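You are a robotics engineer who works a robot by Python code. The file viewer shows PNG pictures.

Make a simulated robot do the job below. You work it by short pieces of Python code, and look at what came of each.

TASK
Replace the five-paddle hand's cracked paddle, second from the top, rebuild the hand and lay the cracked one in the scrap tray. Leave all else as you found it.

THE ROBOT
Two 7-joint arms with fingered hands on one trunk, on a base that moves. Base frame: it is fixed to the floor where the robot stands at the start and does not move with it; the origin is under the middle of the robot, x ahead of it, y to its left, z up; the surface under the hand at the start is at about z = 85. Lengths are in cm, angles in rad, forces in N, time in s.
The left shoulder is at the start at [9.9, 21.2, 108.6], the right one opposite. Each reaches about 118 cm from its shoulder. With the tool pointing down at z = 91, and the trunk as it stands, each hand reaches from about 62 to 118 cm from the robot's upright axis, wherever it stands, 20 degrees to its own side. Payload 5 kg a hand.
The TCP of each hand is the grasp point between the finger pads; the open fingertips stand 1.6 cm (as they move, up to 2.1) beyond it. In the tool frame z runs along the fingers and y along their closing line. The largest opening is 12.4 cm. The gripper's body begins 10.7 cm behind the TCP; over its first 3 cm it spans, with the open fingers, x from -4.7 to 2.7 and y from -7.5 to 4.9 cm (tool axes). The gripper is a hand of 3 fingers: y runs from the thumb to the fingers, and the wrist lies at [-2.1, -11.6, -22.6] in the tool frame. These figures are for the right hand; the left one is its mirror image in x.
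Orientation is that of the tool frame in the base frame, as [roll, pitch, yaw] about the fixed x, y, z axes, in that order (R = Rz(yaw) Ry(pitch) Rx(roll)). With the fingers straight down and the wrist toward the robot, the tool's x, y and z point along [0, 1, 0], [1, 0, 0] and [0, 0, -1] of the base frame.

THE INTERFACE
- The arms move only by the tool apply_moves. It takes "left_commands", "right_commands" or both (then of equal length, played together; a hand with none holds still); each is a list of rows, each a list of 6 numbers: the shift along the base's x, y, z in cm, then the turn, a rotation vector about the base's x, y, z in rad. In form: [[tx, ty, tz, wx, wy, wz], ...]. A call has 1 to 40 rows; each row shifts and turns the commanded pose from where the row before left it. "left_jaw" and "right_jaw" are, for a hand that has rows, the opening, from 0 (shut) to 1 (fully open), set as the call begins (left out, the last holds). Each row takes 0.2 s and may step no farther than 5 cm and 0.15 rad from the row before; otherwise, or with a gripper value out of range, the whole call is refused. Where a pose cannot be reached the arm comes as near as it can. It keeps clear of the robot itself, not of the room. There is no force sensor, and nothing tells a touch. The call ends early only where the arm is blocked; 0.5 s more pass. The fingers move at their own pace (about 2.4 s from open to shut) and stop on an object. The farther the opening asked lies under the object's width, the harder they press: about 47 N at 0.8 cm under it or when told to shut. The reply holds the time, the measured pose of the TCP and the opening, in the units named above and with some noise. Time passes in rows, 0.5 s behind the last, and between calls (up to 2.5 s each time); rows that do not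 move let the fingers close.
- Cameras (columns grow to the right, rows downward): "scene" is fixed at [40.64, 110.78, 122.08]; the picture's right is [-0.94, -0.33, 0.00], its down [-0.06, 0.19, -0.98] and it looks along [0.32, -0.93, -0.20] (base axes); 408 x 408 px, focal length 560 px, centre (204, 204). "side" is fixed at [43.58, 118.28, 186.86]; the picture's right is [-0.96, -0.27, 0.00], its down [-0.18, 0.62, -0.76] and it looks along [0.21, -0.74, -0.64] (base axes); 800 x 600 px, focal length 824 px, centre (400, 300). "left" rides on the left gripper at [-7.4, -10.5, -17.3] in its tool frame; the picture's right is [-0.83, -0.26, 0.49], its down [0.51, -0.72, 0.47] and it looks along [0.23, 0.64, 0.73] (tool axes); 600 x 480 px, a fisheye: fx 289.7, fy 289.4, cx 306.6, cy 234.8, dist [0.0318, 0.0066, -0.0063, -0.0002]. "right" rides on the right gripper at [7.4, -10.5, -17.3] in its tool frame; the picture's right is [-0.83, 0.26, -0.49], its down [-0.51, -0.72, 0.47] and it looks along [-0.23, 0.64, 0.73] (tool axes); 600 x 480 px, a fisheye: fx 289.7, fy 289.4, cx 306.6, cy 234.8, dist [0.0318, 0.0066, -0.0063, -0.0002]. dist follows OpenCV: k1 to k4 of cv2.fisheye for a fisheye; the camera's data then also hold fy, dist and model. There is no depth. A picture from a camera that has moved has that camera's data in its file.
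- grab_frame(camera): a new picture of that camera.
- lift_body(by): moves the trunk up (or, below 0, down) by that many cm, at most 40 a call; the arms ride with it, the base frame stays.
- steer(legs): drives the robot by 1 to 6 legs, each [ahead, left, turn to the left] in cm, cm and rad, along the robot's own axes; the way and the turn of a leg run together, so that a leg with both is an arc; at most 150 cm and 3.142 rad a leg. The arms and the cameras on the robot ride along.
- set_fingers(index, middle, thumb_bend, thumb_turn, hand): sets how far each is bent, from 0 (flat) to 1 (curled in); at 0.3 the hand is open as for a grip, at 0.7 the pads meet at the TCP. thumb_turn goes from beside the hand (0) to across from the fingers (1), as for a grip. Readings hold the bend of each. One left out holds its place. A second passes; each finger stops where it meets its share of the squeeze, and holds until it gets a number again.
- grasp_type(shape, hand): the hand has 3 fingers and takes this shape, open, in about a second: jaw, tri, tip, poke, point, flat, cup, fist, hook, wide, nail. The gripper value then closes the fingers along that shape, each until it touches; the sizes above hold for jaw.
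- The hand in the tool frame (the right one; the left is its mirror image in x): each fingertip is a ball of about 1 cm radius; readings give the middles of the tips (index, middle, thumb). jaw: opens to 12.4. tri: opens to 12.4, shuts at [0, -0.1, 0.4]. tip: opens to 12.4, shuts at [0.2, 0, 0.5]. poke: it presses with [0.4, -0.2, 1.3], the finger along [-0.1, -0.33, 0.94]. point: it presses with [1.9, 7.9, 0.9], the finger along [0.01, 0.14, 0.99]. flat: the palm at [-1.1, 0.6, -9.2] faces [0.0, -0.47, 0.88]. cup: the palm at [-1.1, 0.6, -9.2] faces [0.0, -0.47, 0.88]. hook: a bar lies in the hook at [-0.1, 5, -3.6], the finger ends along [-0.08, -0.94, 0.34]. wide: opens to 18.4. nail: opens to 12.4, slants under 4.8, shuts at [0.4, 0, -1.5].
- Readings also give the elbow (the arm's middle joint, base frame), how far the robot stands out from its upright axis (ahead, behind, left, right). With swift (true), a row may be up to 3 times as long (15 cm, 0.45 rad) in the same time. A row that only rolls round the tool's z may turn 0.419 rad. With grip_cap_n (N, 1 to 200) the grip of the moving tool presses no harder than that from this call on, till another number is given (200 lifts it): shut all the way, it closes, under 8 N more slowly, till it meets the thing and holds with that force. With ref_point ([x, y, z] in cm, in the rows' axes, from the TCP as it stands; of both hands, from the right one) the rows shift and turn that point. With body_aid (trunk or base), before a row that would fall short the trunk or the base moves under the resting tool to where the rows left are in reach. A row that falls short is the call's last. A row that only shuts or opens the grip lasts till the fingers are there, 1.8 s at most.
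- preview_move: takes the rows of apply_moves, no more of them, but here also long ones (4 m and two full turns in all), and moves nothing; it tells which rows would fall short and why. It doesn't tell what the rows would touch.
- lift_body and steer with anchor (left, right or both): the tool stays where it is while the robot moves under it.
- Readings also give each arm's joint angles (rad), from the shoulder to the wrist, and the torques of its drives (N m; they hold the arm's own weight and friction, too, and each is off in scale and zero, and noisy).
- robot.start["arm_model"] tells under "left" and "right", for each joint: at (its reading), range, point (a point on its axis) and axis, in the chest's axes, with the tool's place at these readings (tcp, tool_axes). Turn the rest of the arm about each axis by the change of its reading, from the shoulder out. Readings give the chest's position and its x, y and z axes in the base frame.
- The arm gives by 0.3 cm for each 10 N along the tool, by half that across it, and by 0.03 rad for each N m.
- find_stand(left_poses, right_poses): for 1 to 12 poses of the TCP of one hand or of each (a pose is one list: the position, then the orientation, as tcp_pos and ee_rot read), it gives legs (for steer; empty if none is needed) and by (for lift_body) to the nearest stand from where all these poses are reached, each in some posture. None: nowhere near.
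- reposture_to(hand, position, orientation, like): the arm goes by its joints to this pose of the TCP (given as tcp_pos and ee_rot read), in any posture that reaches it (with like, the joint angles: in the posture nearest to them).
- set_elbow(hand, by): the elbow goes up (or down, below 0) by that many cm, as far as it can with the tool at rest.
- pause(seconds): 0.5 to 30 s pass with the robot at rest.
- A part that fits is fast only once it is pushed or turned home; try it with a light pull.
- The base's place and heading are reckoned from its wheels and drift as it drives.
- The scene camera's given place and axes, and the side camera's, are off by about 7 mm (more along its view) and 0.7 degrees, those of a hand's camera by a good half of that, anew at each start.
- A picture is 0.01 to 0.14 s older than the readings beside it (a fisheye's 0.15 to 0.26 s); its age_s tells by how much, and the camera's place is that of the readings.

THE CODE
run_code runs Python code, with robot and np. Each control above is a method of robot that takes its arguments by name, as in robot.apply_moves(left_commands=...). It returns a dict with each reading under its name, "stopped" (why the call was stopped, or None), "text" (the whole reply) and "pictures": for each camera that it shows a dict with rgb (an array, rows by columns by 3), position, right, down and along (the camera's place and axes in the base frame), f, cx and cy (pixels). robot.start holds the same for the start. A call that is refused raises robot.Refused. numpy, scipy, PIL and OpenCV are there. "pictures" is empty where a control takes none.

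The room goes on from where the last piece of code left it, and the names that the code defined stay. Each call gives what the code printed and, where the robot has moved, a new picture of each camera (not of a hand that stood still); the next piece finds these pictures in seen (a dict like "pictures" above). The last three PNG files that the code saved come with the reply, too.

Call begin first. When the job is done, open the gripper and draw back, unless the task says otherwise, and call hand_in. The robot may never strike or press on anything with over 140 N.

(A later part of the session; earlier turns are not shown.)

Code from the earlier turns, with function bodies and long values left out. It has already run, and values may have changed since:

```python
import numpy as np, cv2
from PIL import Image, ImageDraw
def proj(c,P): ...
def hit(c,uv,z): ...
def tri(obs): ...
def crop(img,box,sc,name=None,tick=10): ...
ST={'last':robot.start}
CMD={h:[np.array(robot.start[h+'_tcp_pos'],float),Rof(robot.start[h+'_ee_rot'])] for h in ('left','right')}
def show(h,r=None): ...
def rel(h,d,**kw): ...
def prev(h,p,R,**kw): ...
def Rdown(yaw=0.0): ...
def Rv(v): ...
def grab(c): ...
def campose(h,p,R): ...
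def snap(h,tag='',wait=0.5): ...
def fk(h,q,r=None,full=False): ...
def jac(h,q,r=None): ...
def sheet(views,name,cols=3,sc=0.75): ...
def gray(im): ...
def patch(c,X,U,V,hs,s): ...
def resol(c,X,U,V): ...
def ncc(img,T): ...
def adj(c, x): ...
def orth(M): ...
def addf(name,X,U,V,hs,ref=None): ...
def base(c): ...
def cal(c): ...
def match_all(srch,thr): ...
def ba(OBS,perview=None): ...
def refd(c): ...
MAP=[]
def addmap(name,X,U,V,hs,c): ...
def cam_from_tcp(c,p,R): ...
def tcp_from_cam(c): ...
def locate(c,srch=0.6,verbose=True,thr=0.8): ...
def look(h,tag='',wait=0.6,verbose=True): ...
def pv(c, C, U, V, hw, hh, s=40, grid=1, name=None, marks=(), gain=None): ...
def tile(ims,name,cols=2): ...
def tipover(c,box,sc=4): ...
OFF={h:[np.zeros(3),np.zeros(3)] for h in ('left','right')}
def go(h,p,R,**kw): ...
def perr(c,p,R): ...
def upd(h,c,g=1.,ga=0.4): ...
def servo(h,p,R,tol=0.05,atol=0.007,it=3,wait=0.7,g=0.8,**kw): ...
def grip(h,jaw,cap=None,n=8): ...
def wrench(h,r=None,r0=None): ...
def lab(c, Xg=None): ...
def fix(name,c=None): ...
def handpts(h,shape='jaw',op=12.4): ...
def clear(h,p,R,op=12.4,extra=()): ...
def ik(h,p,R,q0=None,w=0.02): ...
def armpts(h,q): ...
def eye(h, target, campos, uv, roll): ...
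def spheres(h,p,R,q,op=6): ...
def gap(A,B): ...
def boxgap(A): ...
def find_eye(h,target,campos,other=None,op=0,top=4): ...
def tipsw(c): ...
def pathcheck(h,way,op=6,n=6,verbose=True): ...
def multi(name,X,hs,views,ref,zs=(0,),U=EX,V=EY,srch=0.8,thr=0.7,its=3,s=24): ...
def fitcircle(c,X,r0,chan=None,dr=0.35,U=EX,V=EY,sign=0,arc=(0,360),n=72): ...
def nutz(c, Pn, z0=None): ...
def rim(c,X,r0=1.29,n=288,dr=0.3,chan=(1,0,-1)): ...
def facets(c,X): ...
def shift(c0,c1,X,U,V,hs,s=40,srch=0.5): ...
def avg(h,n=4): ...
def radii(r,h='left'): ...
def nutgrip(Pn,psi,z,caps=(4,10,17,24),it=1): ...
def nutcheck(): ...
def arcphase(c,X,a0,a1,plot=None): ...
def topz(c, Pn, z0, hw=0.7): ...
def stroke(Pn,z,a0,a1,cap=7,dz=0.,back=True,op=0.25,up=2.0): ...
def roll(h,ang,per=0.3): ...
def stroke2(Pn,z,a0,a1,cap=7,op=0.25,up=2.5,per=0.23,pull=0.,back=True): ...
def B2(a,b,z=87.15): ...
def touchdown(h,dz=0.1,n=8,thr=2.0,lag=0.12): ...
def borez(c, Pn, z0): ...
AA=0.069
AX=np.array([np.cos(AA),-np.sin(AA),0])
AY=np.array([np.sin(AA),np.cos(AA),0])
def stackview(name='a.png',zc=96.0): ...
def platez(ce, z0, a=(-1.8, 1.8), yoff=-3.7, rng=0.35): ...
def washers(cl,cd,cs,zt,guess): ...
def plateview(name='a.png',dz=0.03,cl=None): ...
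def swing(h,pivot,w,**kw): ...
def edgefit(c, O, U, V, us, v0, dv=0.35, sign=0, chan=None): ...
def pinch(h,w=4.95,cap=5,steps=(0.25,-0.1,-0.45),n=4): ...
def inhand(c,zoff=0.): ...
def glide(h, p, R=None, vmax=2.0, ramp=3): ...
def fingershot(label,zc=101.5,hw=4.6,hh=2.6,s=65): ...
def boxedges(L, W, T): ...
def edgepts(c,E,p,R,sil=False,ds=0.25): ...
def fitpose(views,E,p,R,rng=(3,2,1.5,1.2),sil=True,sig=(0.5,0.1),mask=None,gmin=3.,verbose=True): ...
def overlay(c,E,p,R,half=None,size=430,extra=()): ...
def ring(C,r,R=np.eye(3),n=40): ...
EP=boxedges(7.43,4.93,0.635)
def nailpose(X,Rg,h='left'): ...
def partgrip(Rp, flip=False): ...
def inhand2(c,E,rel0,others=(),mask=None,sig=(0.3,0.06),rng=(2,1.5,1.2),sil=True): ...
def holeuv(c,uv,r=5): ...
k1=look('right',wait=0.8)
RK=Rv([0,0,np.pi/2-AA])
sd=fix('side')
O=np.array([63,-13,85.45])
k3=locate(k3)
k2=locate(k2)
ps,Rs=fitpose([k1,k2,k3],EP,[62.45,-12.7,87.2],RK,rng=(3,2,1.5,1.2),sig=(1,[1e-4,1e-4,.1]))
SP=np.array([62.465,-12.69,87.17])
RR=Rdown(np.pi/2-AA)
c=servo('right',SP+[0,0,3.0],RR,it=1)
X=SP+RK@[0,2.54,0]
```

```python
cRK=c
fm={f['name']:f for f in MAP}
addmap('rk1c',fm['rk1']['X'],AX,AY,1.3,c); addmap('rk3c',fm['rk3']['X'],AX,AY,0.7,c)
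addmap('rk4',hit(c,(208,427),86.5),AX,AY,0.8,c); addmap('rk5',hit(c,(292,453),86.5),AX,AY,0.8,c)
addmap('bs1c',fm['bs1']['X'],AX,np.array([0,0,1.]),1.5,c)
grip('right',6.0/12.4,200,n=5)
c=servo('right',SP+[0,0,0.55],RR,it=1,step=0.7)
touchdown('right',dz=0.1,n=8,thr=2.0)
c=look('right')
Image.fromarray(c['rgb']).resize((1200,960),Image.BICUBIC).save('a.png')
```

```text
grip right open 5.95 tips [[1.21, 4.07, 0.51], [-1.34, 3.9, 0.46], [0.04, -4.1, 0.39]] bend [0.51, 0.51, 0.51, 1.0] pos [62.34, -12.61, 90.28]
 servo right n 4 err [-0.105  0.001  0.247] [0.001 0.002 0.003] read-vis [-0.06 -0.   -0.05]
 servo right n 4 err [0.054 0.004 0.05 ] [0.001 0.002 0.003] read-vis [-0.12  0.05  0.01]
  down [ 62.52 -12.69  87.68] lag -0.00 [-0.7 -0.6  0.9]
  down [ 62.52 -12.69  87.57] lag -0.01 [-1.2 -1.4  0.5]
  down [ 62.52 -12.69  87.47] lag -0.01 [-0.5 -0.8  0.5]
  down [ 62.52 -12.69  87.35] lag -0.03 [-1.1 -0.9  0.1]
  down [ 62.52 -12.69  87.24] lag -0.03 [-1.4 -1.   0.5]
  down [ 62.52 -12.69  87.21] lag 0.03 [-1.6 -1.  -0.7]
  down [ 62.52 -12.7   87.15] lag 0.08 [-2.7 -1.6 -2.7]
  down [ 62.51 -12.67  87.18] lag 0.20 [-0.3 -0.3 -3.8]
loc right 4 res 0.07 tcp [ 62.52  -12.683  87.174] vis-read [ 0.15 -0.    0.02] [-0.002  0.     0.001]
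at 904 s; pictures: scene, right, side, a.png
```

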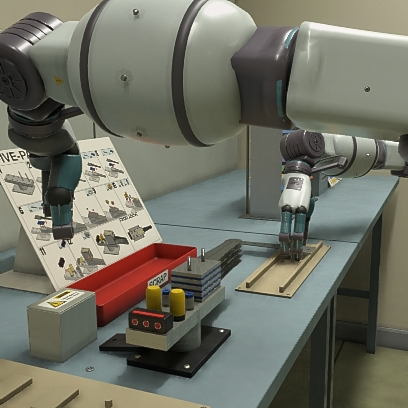

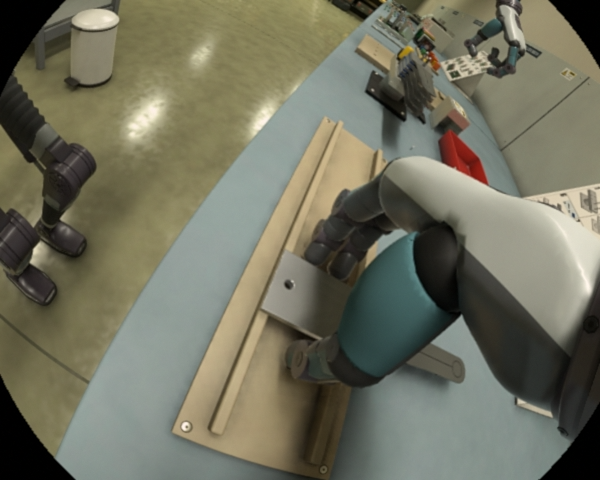

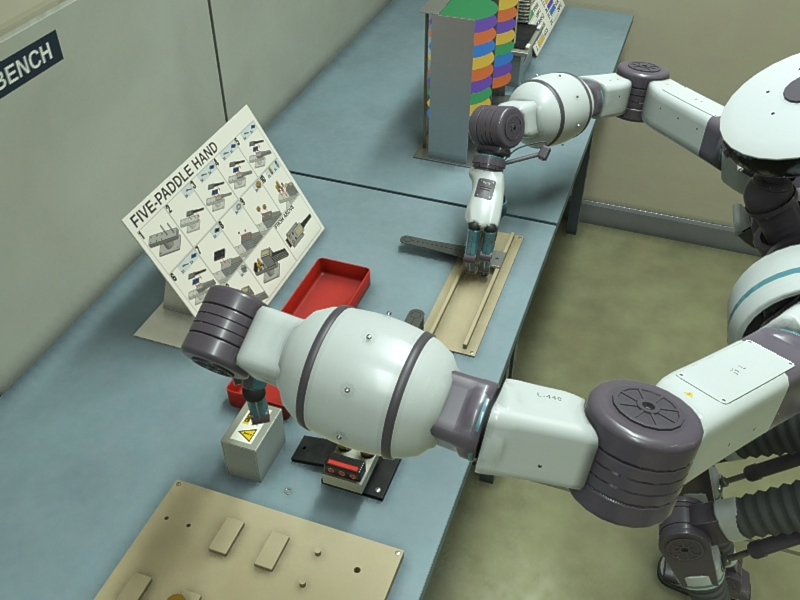

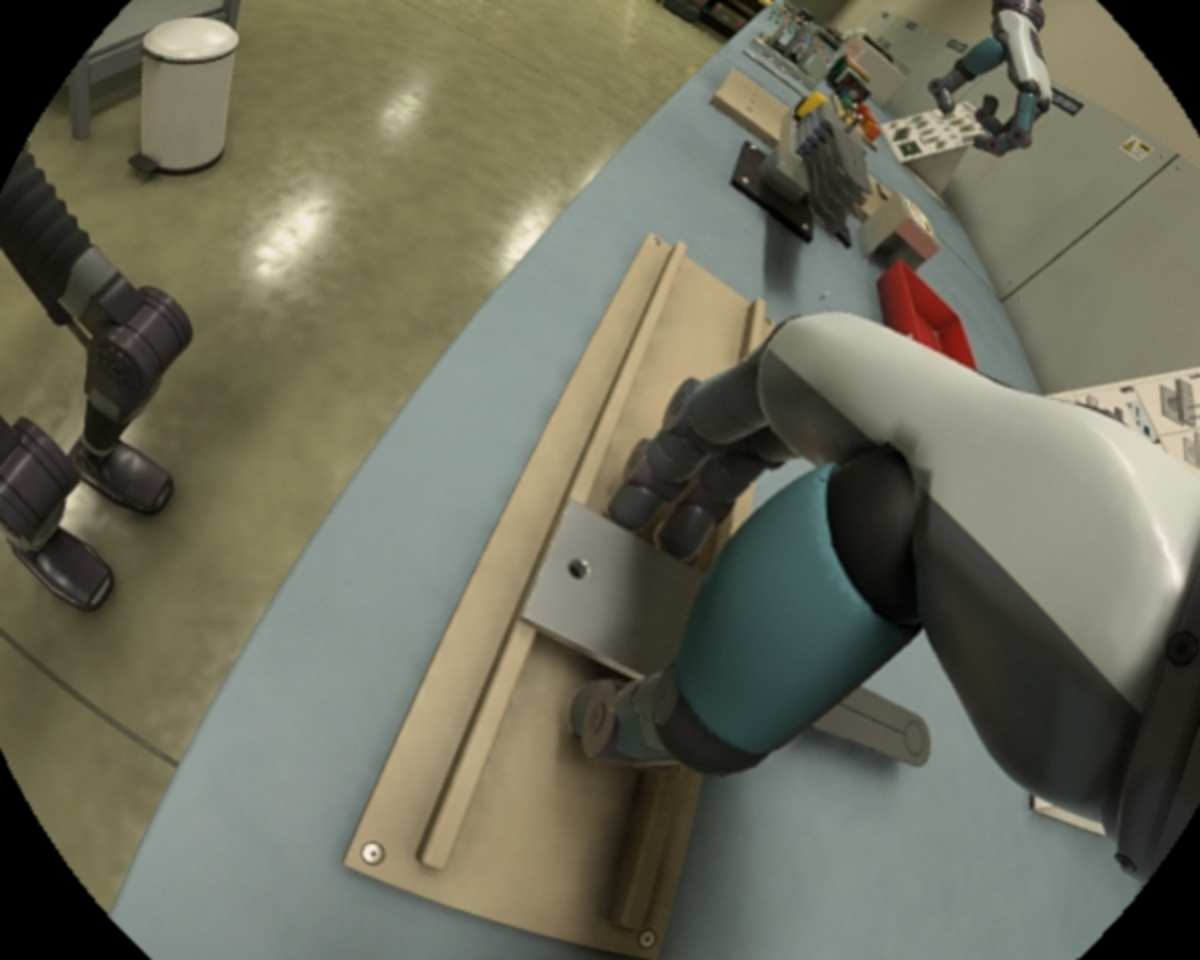

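```python
src='''
def toolcam(c): return cam_from_tcp(c,np.zeros(3),np.eye(3))
def track(c,ref,uv,r=6,s=22):
    u,v=int(round(uv[0])),int(round(uv[1])); T=gray(ref['rgb'])[v-r:v+r+1,u-r:u+r+1]; I=gray(c['rgb'])[v-r-s:v+r+s+1,u-r-s:u+r+s+1]
    m,dx,dy=ncc(I,T); return m,np.array([uv[0]+dx,uv[1]+dy])
def slip(c,ref,Xs):
    # Xs: points in the tool frame at ref; gives drop along tool z and sideways residual
    t=toolcam(c); out=[]
    for X in Xs:
        uv=proj(t,X); m,q=track(c,ref,uv)
        Jz=(proj(t,X+[0,0,.1])-uv)*10; Jy=(proj(t,X+[0,.1,0])-uv)*10
        a=(q-uv)@Jz/(Jz@Jz); n=np.array([-Jz[1],Jz[0]])/np.linalg.norm(Jz)
        out.append((round(float(m),2),round(float(a),3),round(float((q-uv)@n),2)))
    return out
'''
open('h12.py','w').write(src); exec(src)
rel('right',[0,0,0.33],quiet=True); c=look('right')
pinch('right'); c0=look('right')
Xh=hit(c0,holeuv(c0,(289,285),6),87.17); Xt=hit(c0,(456,369),87.1); print(Xh,Xt)
XS=[c0['vR'].T@(X-c0['vp']) for X in (Xh,Xt)]; print(XS)
rel('right',[0,0,0.6],n=3,quiet=True)
cs=[]
for i in range(5):
    c=look('right',wait=0.6 if i==0 else 2,verbose=False); cs.append(c); r=ST['last']
    print(r['time'],np.round(c['vp'],2),r['right_opening'],r['right_fingertips'],slip(c,c0,XS))
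sd=fix('side'); sc=fix('scene')
tile([crop(c0,(220,200,500,420),2.2,tick=0),crop(cs[-1],(220,200,500,420),2.2,tick=0),crop(sd,(390,200,530,310),4.4,tick=0),crop(sc,(220,200,340,294),5.1,tick=0)],'a.png')
```

```text
loc right 4 res 0.03 tcp [ 62.424 -12.716  87.258] vis-read [ 0.03 -0.08 -0.05] [-0.002 -0.     0.001]
pinch 4.74 [[1.28, 3.27, 0.4], [-1.2, 3.26, 0.51], [0.06, -3.45, 0.26]] [62.39, -12.64, 87.29]
loc right 4 res 0.04 tcp [ 62.421 -12.71   87.276] vis-read [ 0.03 -0.07 -0.01] [-0.001  0.     0.   ]
[ 59.995 -12.378  87.17 ] [ 79.131 -13.716  87.1  ]
[array([2.442, 0.171, 0.11 ]), array([-16.74 ,   0.101,   0.141])]
911.5 [ 62.47 -12.72  87.78] 4.74 [[1.28, 3.27, 0.4], [-1.2, 3.26, 0.51], [0.06, -3.45, 0.26]] [(0.93, -0.4, -1.16), (0.73, 2.432, 0.7)]
913.5 [ 62.48 -12.72  87.78] 4.74 [[1.28, 3.27, 0.4], [-1.2, 3.26, 0.51], [0.06, -3.45, 0.26]] [(0.92, -0.427, -1.03), (0.73, 2.448, 0.42)]
915.5 [ 62.48 -12.72  87.78] 4.74 [[1.28, 3.27, 0.4], [-1.2, 3.26, 0.51], [0.06, -3.45, 0.26]] [(0.92, -0.424, -1.03), (0.7, 2.455, 0.27)]
917.5 [ 62.48 -12.72  87.78] 4.74 [[1.28, 3.27, 0.4], [-1.2, 3.26, 0.51], [0.06, -3.45, 0.26]] [(0.92, -0.424, -1.0), (0.7, 2.456, 0.33)]
919.5 [ 62.48 -12.72  87.78] 4.74 [[1.28, 3.27, 0.4], [-1.2, 3.26, 0.51], [0.06, -3.45, 0.26]] [(0.92, -0.424, -1.03), (0.68, 2.458, 0.27)]
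at 919 s; pictures: scene, right, side, a.png
```

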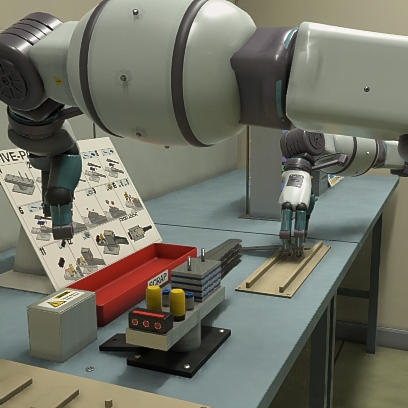

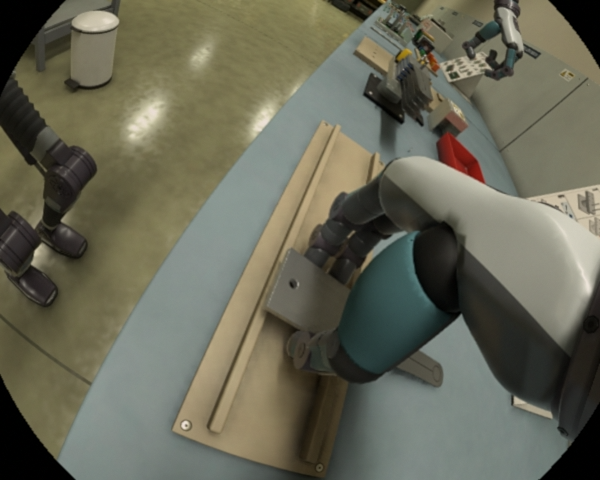

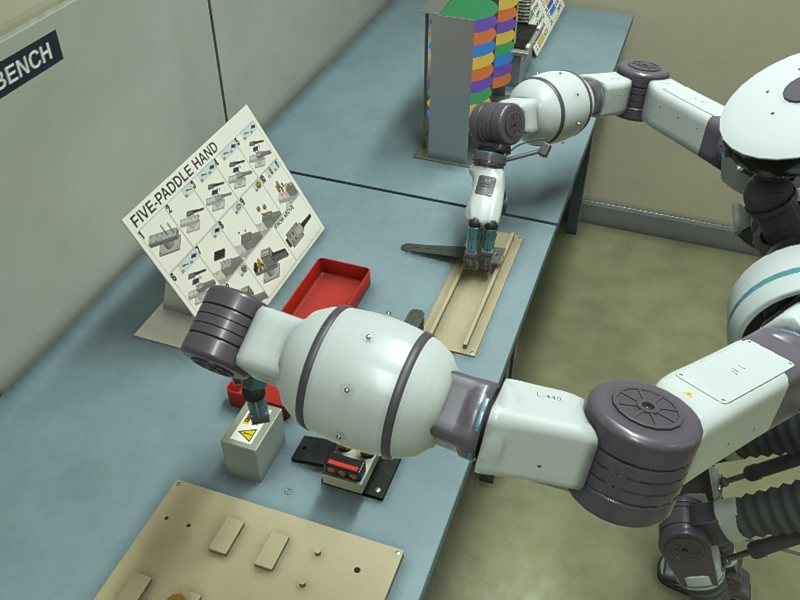

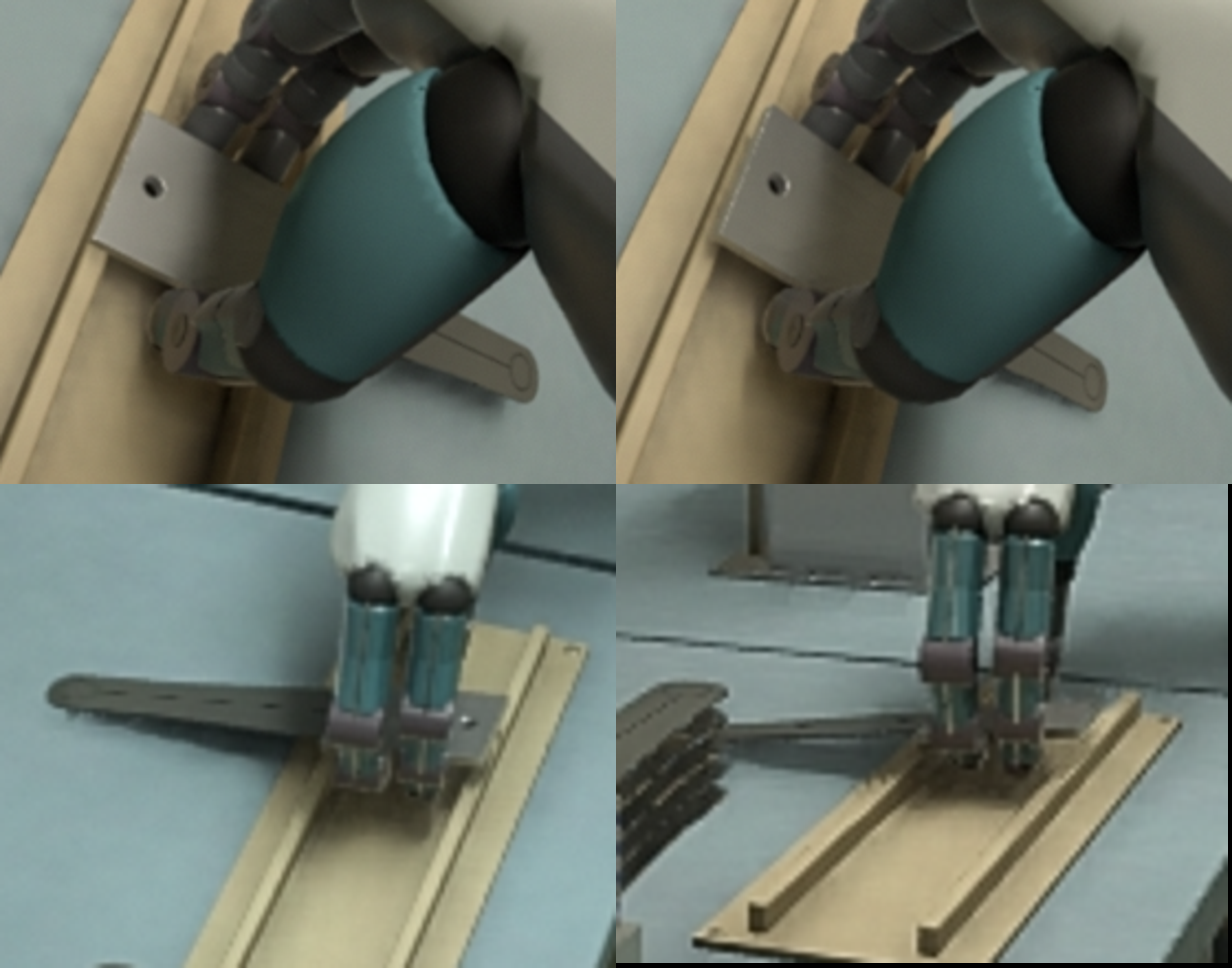

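```python
rel('right',[0,0,-0.6],n=4,quiet=True)
c=look('right'); print(slip(c,c0,XS))
def watch(h,ref,Xs,n=4,dt=2):
    for i in range(n):
        c=look(h,wait=0.6 if i==0 else dt,verbose=False); r=ST['last']
        print(r['time'],np.round(c['vp'],2),r[h+'_opening'],r[h+'_fingertips'],slip(c,ref,Xs))
    return c
for asked,cap in ((4.5,10),(4.3,14)):
    grip('right',asked/12.4,cap,n=4); c=look('right',verbose=False); print(slip(c,c0,XS))
c1=c
rel('right',[0,0,0.6],n=3,quiet=True)
c=watch('right',c0,XS)
sd=fix('side'); sc=fix('scene')
tile([crop(c1,(220,200,500,420),2.2,tick=0),crop(c,(220,200,500,420),2.2,tick=0),crop(sd,(390,200,530,310),4.4,tick=0),crop(sc,(220,200,340,294),5.1,tick=0)],'a.png')
```

```text
loc right 4 res 0.04 tcp [ 62.478 -12.708  87.247] vis-read [ 0.18 -0.05  0.11] [0.    0.    0.001]
[(0.97, -0.07, 0.35), (0.9, 0.315, -1.53)]
grip right open 4.42 tips [[1.19, 3.27, 0.5], [-1.25, 3.31, 0.45], [0.0, -3.38, 0.42]] bend [0.55, 0.55, 0.56, 1.0] pos [62.3, -12.66, 87.14]
[(0.99, -0.005, 0.3), (0.85, 0.106, -1.72)]
grip right open 4.43 tips [[1.2, 3.22, 0.49], [-1.24, 3.26, 0.44], [0.02, -3.3, 0.31]] bend [0.55, 0.55, 0.56, 1.0] pos [62.3, -12.67, 87.12]
[(0.97, -0.072, 0.29), (0.94, 0.167, -1.55)]
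926.7 [ 62.51 -12.72  87.82] 4.5 [[1.2, 3.22, 0.49], [-1.24, 3.25, 0.53], [-0.01, -3.28, 0.33]] [(0.93, -0.654, -1.27), (0.71, 2.496, -0.57)]
928.7 [ 62.5  -12.72  87.87] 3.64 [[1.38, 2.83, 0.54], [-1.3, 2.59, 0.5], [-0.03, -2.86, 0.39]] [(0.9, -1.932, -2.12), (0.52, 1.941, 8.1)]
930.7 [ 62.5  -12.72  87.86] 3.64 [[1.38, 2.83, 0.54], [-1.3, 2.59, 0.5], [-0.03, -2.86, 0.39]] [(0.9, -1.93, -2.15), (0.5, 1.938, 8.24)]
932.7 [ 62.5  -12.72  87.85] 3.64 [[1.38, 2.83, 0.54], [-1.3, 2.59, 0.5], [-0.03, -2.86, 0.39]] [(0.89, -1.931, -2.21), (0.5, 1.928, 8.35)]
at 933 s; pictures: scene, right, side, a.png
```

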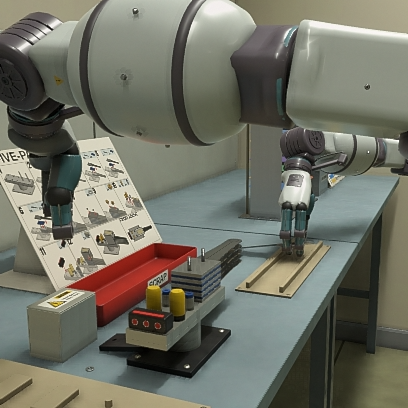

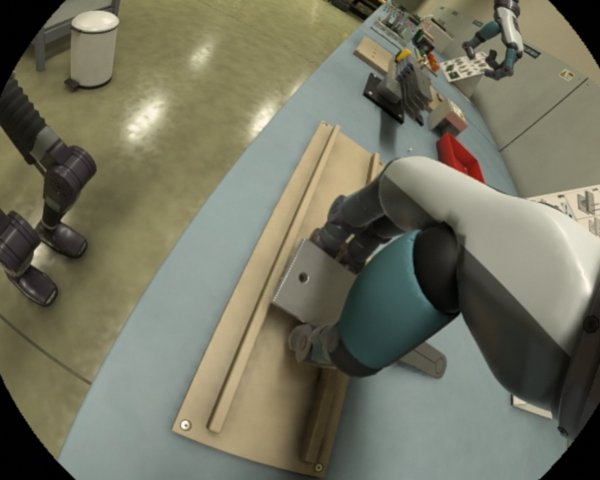

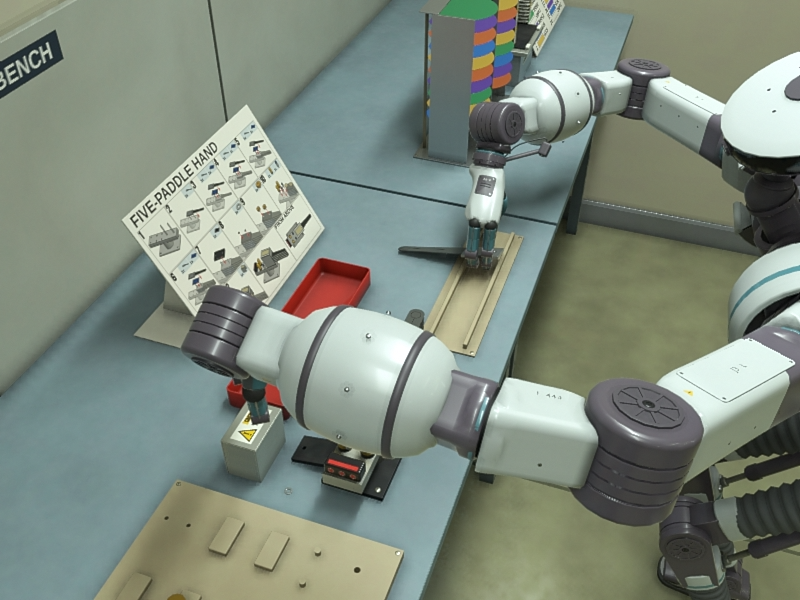

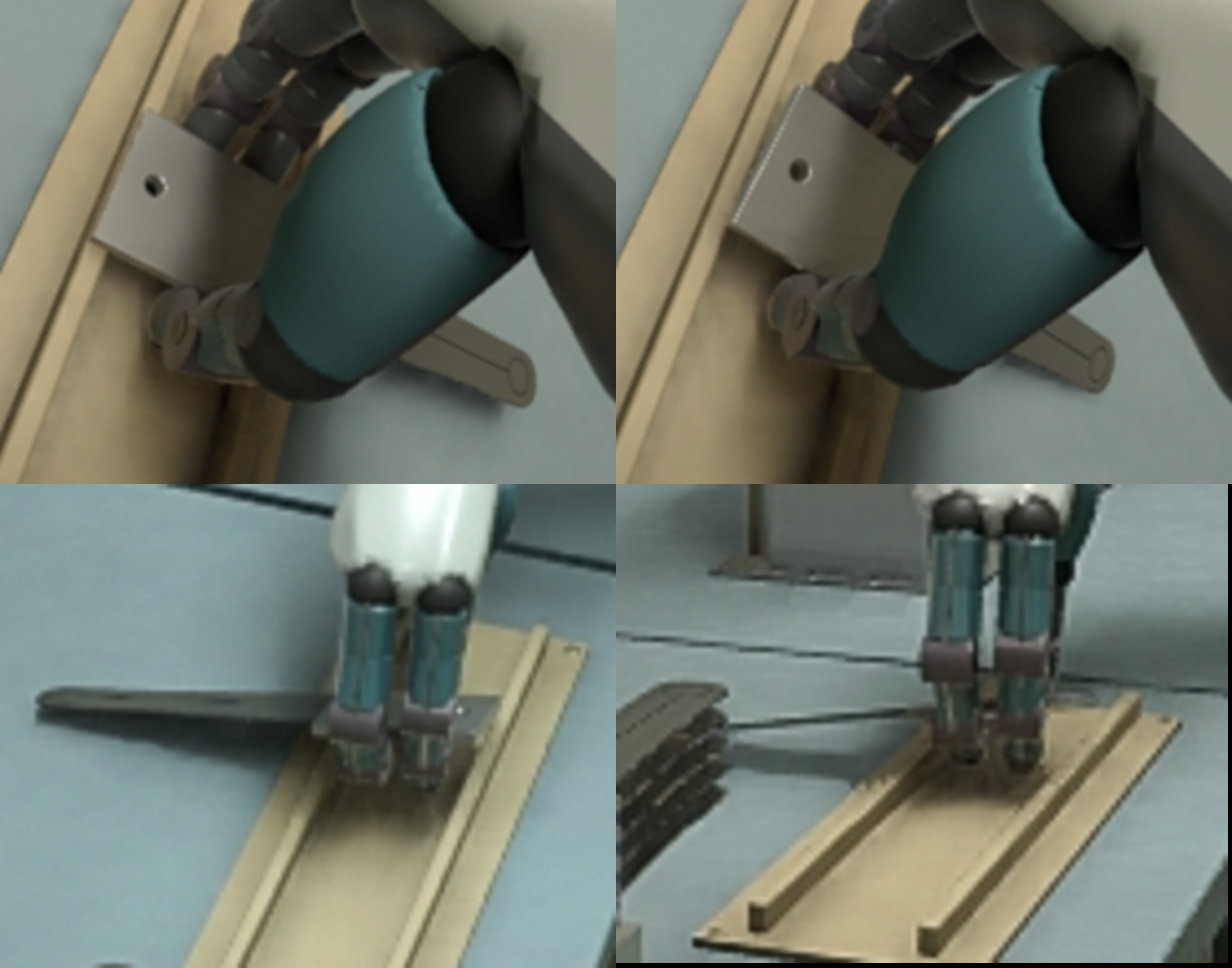

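```python
cw=c
rel('right',[0,0,-0.58],n=4,quiet=True)
for a in (4.2,4.6,5.0,5.4,6.0):
    grip('right',a/12.4,200 if a>4.9 else 5,n=3); c=look('right',wait=0.5,verbose=False); print(slip(c,c0,XS))
sd=fix('side'); sc=fix('scene')
tile([crop(cw,(220,200,500,420),2.2,tick=0),crop(c,(220,200,500,420),2.2,tick=0),crop(sd,(390,200,530,310),4.4,tick=0),crop(sc,(220,200,340,294),5.1,tick=0)],'a.png')
```

```text
grip right open 4.15 tips [[1.34, 3.01, 0.51], [-1.2, 3.15, 0.45], [0.0, -3.31, 0.41]] bend [0.57, 0.56, 0.57, 1.0] pos [62.46, -12.61, 87.24]
[(0.96, -1.56, -5.73), (0.68, 1.433, 9.57)]
grip right open 4.62 tips [[1.28, 3.17, 0.53], [-1.24, 3.36, 0.45], [0.03, -3.38, 0.32]] bend [0.55, 0.55, 0.55, 1.0] pos [62.46, -12.6, 87.22]
[(0.93, -1.005, -8.32), (0.6, 1.506, 6.19)]
grip right open 5.16 tips [[1.28, 3.37, 0.48], [-1.2, 3.48, 0.35], [0.08, -3.64, 0.34]] bend [0.54, 0.54, 0.52, 1.0] pos [62.46, -12.6, 87.24]
[(0.99, 0.004, -6.38), (0.93, -0.387, 5.37)]
grip right open 5.41 tips [[1.23, 3.61, 0.47], [-1.29, 3.73, 0.45], [-0.05, -3.81, 0.26]] bend [0.53, 0.53, 0.52, 1.0] pos [62.46, -12.6, 87.24]
[(0.99, 0.001, -6.37), (0.93, -0.384, 5.36)]
grip right open 5.85 tips [[1.32, 3.91, 0.52], [-1.25, 3.9, 0.46], [-0.02, -4.14, 0.35]] bend [0.51, 0.51, 0.5, 1.0] pos [62.46, -12.6, 87.24]
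[(0.99, 0.0, -6.38), (0.93, -0.384, 5.36)]
at 941 s; pictures: scene, right, side, a.png
```

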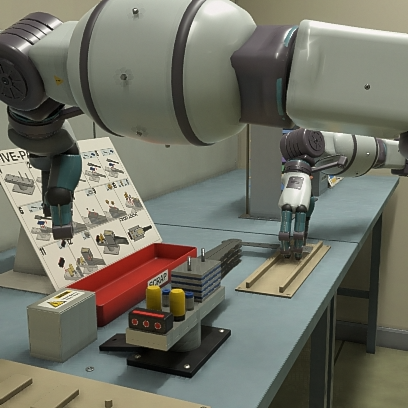

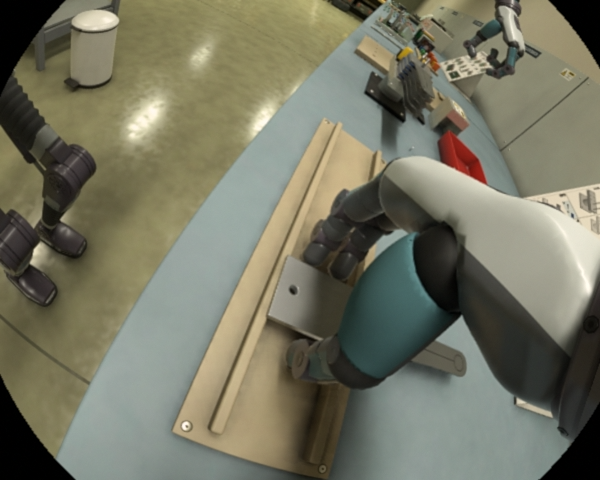

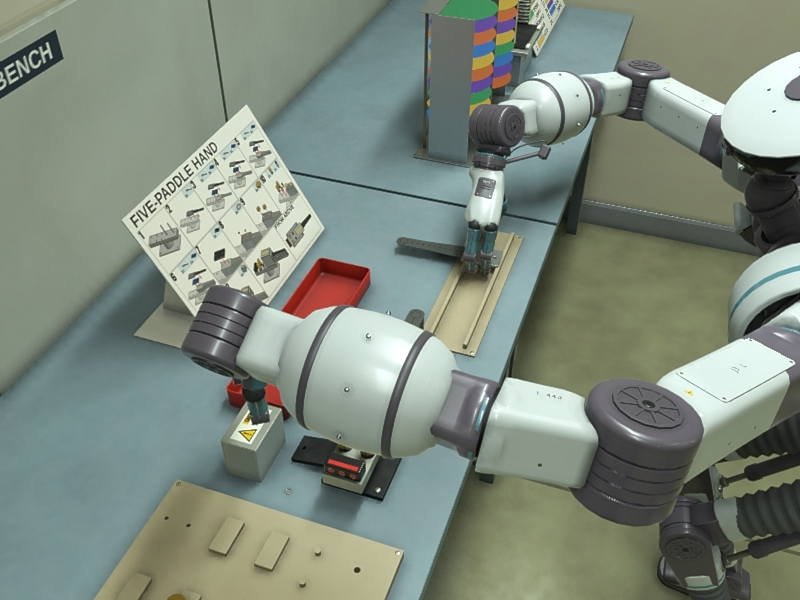

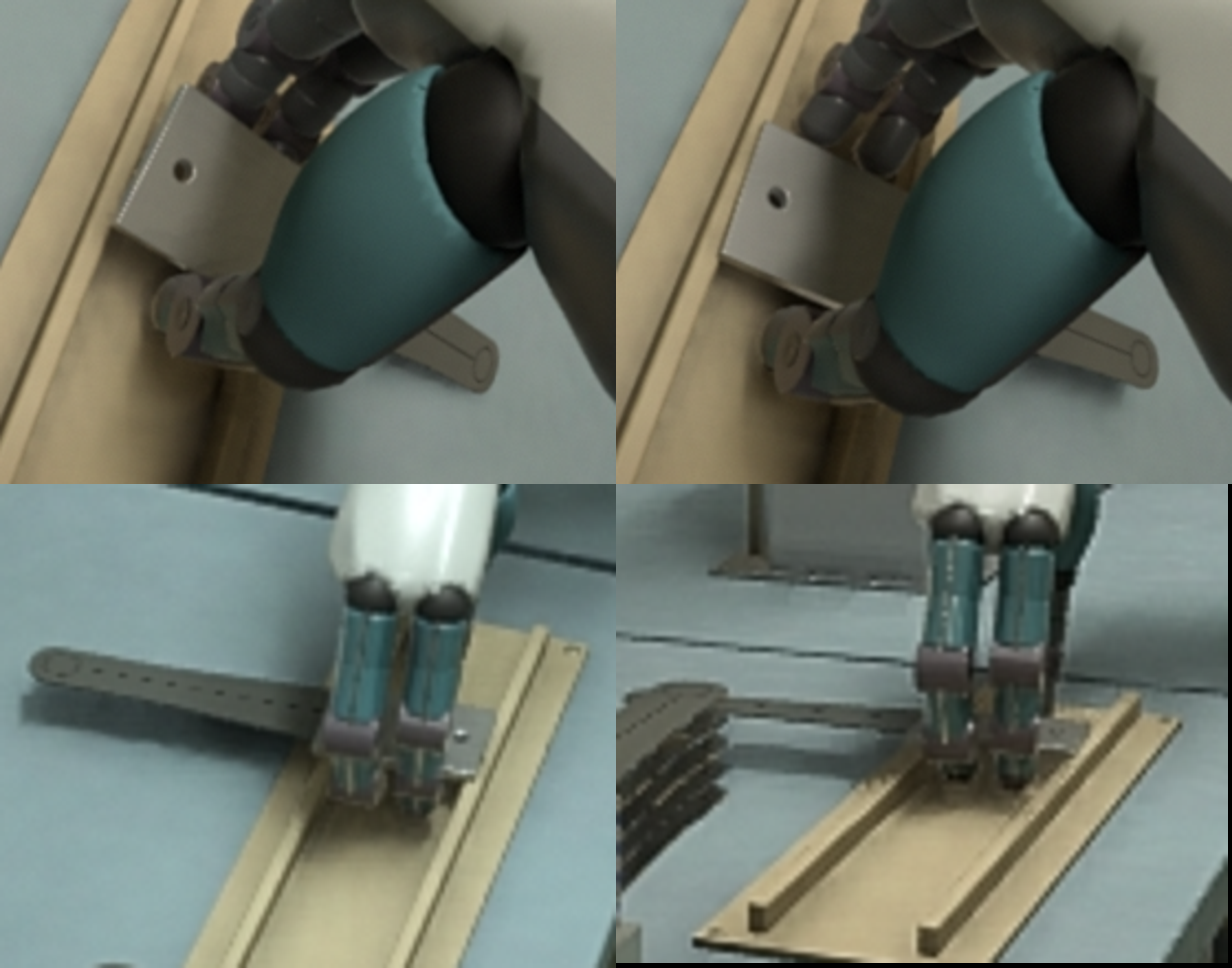

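```python
def rearhole(c,z=87.17,guess=None):
    X=hit(c,holeuv(c,proj(c,guess),7),z); return X
RC=np.array([62.465,-12.69,0.])
g=SP+RK@[0,2.54,0]+0.55*AX
g=rearhole(c,guess=g); print('hole',g,(g-RC)@AX,(g-RC)@AY)
zc=CMD['right'][0][2]
for k in range(3):
    c=look('right',verbose=False); e=0.5-(c['vp']-RC)@AX
    rel('right',e*AX+[0,0,87.32-c['vp'][2]],quiet=True,n=3)
    pinch('right',steps=(0.25,-0.15,-0.45),cap=4)
    rel('right',-1.0*AX,n=4,quiet=True)
    grip('right',5.7/12.4,200,n=3)
    c=look('right',verbose=False); g=rearhole(c,guess=g-0.9*AX); print('hand',np.round((c['vp']-RC)@AX,2),c['vp'][2],'hole',g,(g-RC)@AX,(g-RC)@AY)
sd=fix('side'); sc=fix('scene')
tile([crop(c,(220,200,500,420),2.2,tick=0),crop(sd,(390,200,530,310),4.4,tick=0),crop(sc,(220,200,340,294),5.1,tick=0)],'a.png')
```

```text
hole [ 60.491 -12.586  87.17 ] -1.976300175461724 -0.032261527862227635
pinch 4.68 [[1.25, 3.3, 0.55], [-1.14, 3.37, 0.5], [-0.02, -3.39, 0.31]] [62.65, -12.72, 87.32]
grip right open 5.65 tips [[1.26, 3.88, 0.48], [-1.13, 3.8, 0.51], [0.03, -3.86, 0.37]] bend [0.51, 0.52, 0.52, 1.0] pos [61.8, -12.49, 87.26]
hand -0.53 87.32627695825268 hole [ 59.563 -12.528  87.17 ] -2.9058585260591068 -0.03854982792044132
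pinch 4.8 [[1.24, 3.18, 0.53], [-1.22, 3.4, 0.47], [-0.01, -3.4, 0.3]] [62.9, -12.55, 87.41]
grip right open 5.6 tips [[1.33, 3.83, 0.49], [-1.21, 3.79, 0.49], [0.05, -3.91, 0.39]] bend [0.52, 0.52, 0.52, 1.0] pos [61.82, -12.52, 87.33]
hand -0.54 87.33568677494021 hole [ 58.526 -12.456  87.17 ] -3.945480239724464 -0.03777369289097458
pinch 4.7 [[1.16, 3.26, 0.48], [-1.19, 3.42, 0.52], [-0.01, -3.39, 0.31]] [62.88, -12.63, 87.26]
grip right open 5.54 tips [[1.32, 3.81, 0.5], [-1.18, 3.73, 0.51], [0.03, -3.91, 0.29]] bend [0.51, 0.52, 0.52, 1.0] pos [61.98, -12.61, 87.2]
hand -0.45 87.29255664533835 hole [ 57.582 -12.367  87.17 ] -4.893496947441979 -0.01433607258059098
at 967 s; pictures: scene, right, side, a.png
```

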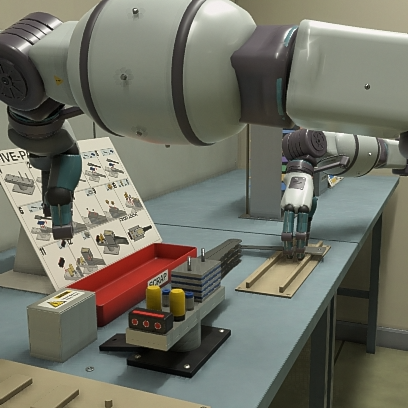

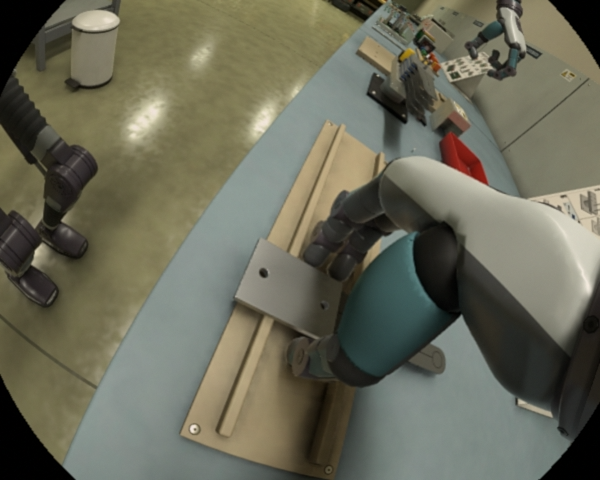

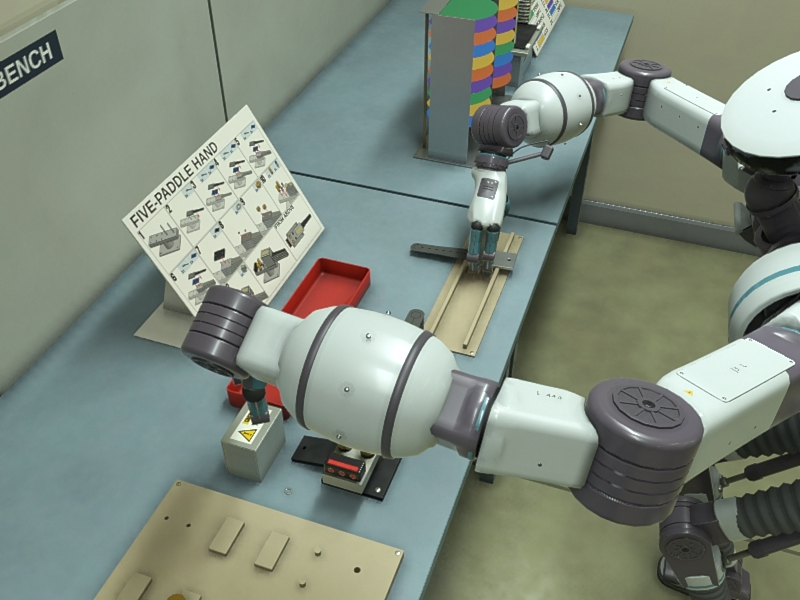

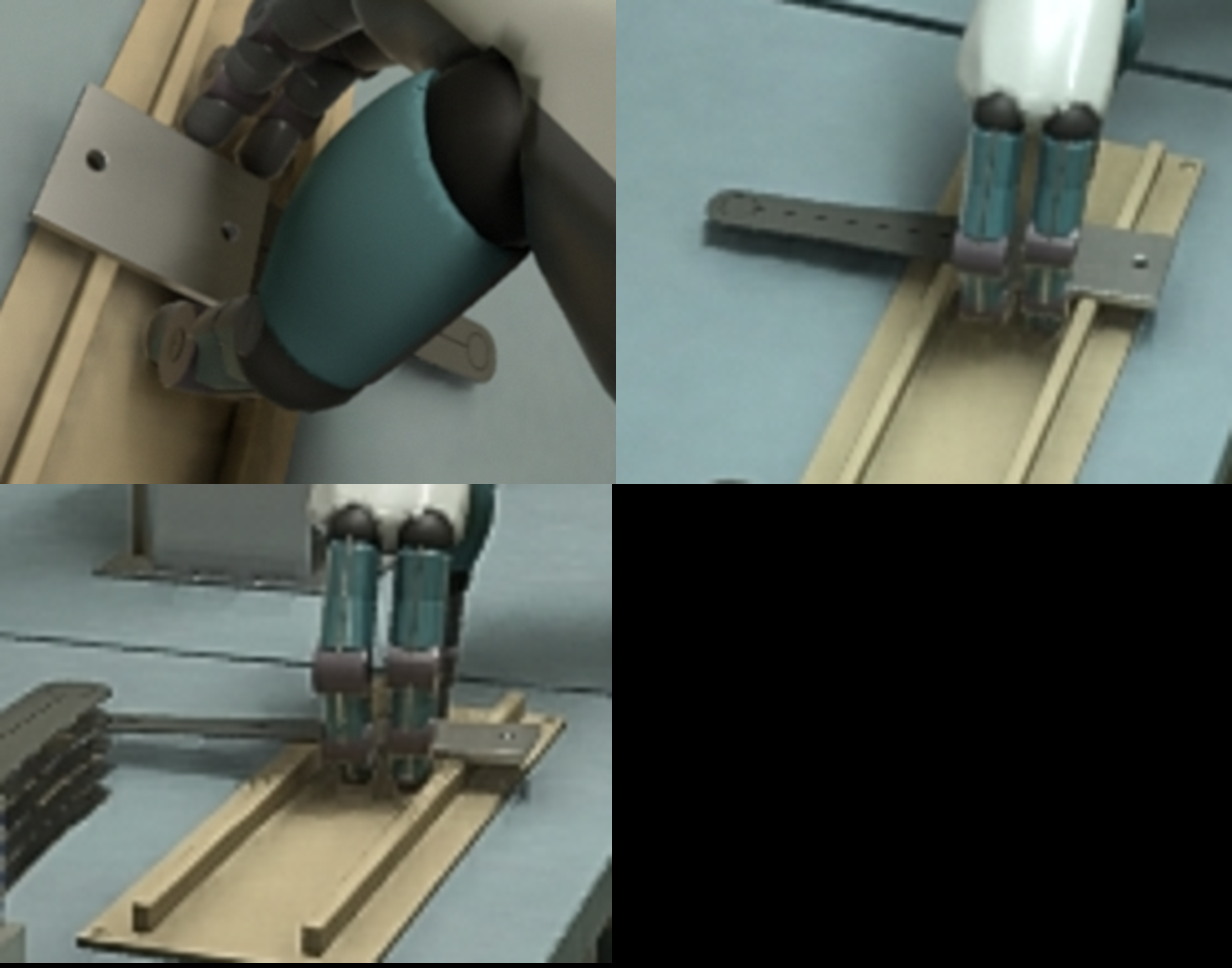

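```python
c=look('right',verbose=False); e=-0.35-(c['vp']-RC)@AX
rel('right',e*AX+[0,0,87.3-c['vp'][2]],quiet=True,n=3)
pinch('right',steps=(0.25,-0.15,-0.45),cap=5); c0=look('right')
Xh=rearhole(c0,87.2,g); Xf=rearhole(c0,87.1,g+5.08*AX); Xt=hit(c0,(436,357),86.8); print(Xh,Xf,Xt)
XS=[c0['vR'].T@(X-c0['vp']) for X in (Xh,Xf,Xt)]; print(XS)
rel('right',[0,0,0.45],n=2,quiet=True)
c=watch('right',c0,XS,n=6,dt=1.5)
sd=fix('side'); sc=fix('scene')
tile([crop(c0,(220,200,500,420),2.2,tick=0),crop(c,(220,200,500,420),2.2,tick=0),crop(sd,(390,200,530,310),4.4,tick=0),crop(sc,(220,200,340,294),5.1,tick=0)],'a.png')
```

```text
pinch 4.75 [[1.33, 3.2, 0.51], [-1.21, 3.28, 0.43], [-0.03, -3.41, 0.32]] [61.94, -12.58, 87.31]
loc right 4 res 0.06 tcp [ 62.093 -12.652  87.291] vis-read [ 0.15 -0.07 -0.01] [-0.002  0.     0.001]
[ 57.566 -12.379  87.2  ] [ 62.596 -12.746  87.1  ] [ 75.886 -12.981  86.8  ]
[array([ 4.535, -0.026,  0.1  ]), array([-0.508, -0.061,  0.19 ]), array([-13.785,   0.578,   0.465])]
973.5 [ 62.12 -12.66  87.69] 4.75 [[1.33, 3.2, 0.51], [-1.21, 3.28, 0.43], [-0.03, -3.41, 0.32]] [(0.97, -0.253, -0.47), (0.88, 0.075, -0.16), (0.92, 0.936, -0.11)]
975.0 [ 62.11 -12.66  87.69] 4.61 [[1.23, 3.35, 0.51], [-1.21, 3.28, 0.43], [-0.04, -3.39, 0.39]] [(0.96, -0.311, -0.09), (0.88, 0.112, -0.06), (0.91, 1.134, -1.29)]
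976.5 [ 62.11 -12.66  87.69] 4.58 [[1.19, 3.25, 0.48], [-1.14, 3.31, 0.43], [-0.04, -3.39, 0.39]] [(0.95, -0.306, -0.15), (0.92, 0.137, -0.19), (0.91, 1.105, -1.73)]
978.0 [ 62.11 -12.66  87.69] 4.61 [[1.19, 3.25, 0.48], [-1.35, 3.37, 0.52], [-0.1, -3.37, 0.27]] [(0.97, -0.274, -0.9), (0.91, 0.081, -0.69), (0.93, 1.001, -0.92)]
979.5 [ 62.11 -12.66  87.69] 4.61 [[1.19, 3.25, 0.48], [-1.35, 3.37, 0.52], [-0.1, -3.37, 0.27]] [(0.96, -0.267, -1.11), (0.93, 0.066, -0.67), (0.92, 0.993, -0.76)]
981.0 [ 62.11 -12.66  87.69] 4.69 [[1.19, 3.25, 0.48], [-1.35, 3.37, 0.52], [0.09, -3.44, 0.25]] [(0.94, -0.379, -0.95), (0.89, 0.04, -0.47), (0.88, 1.124, -0.96)]
at 981 s; pictures: scene, right, side, a.png
```

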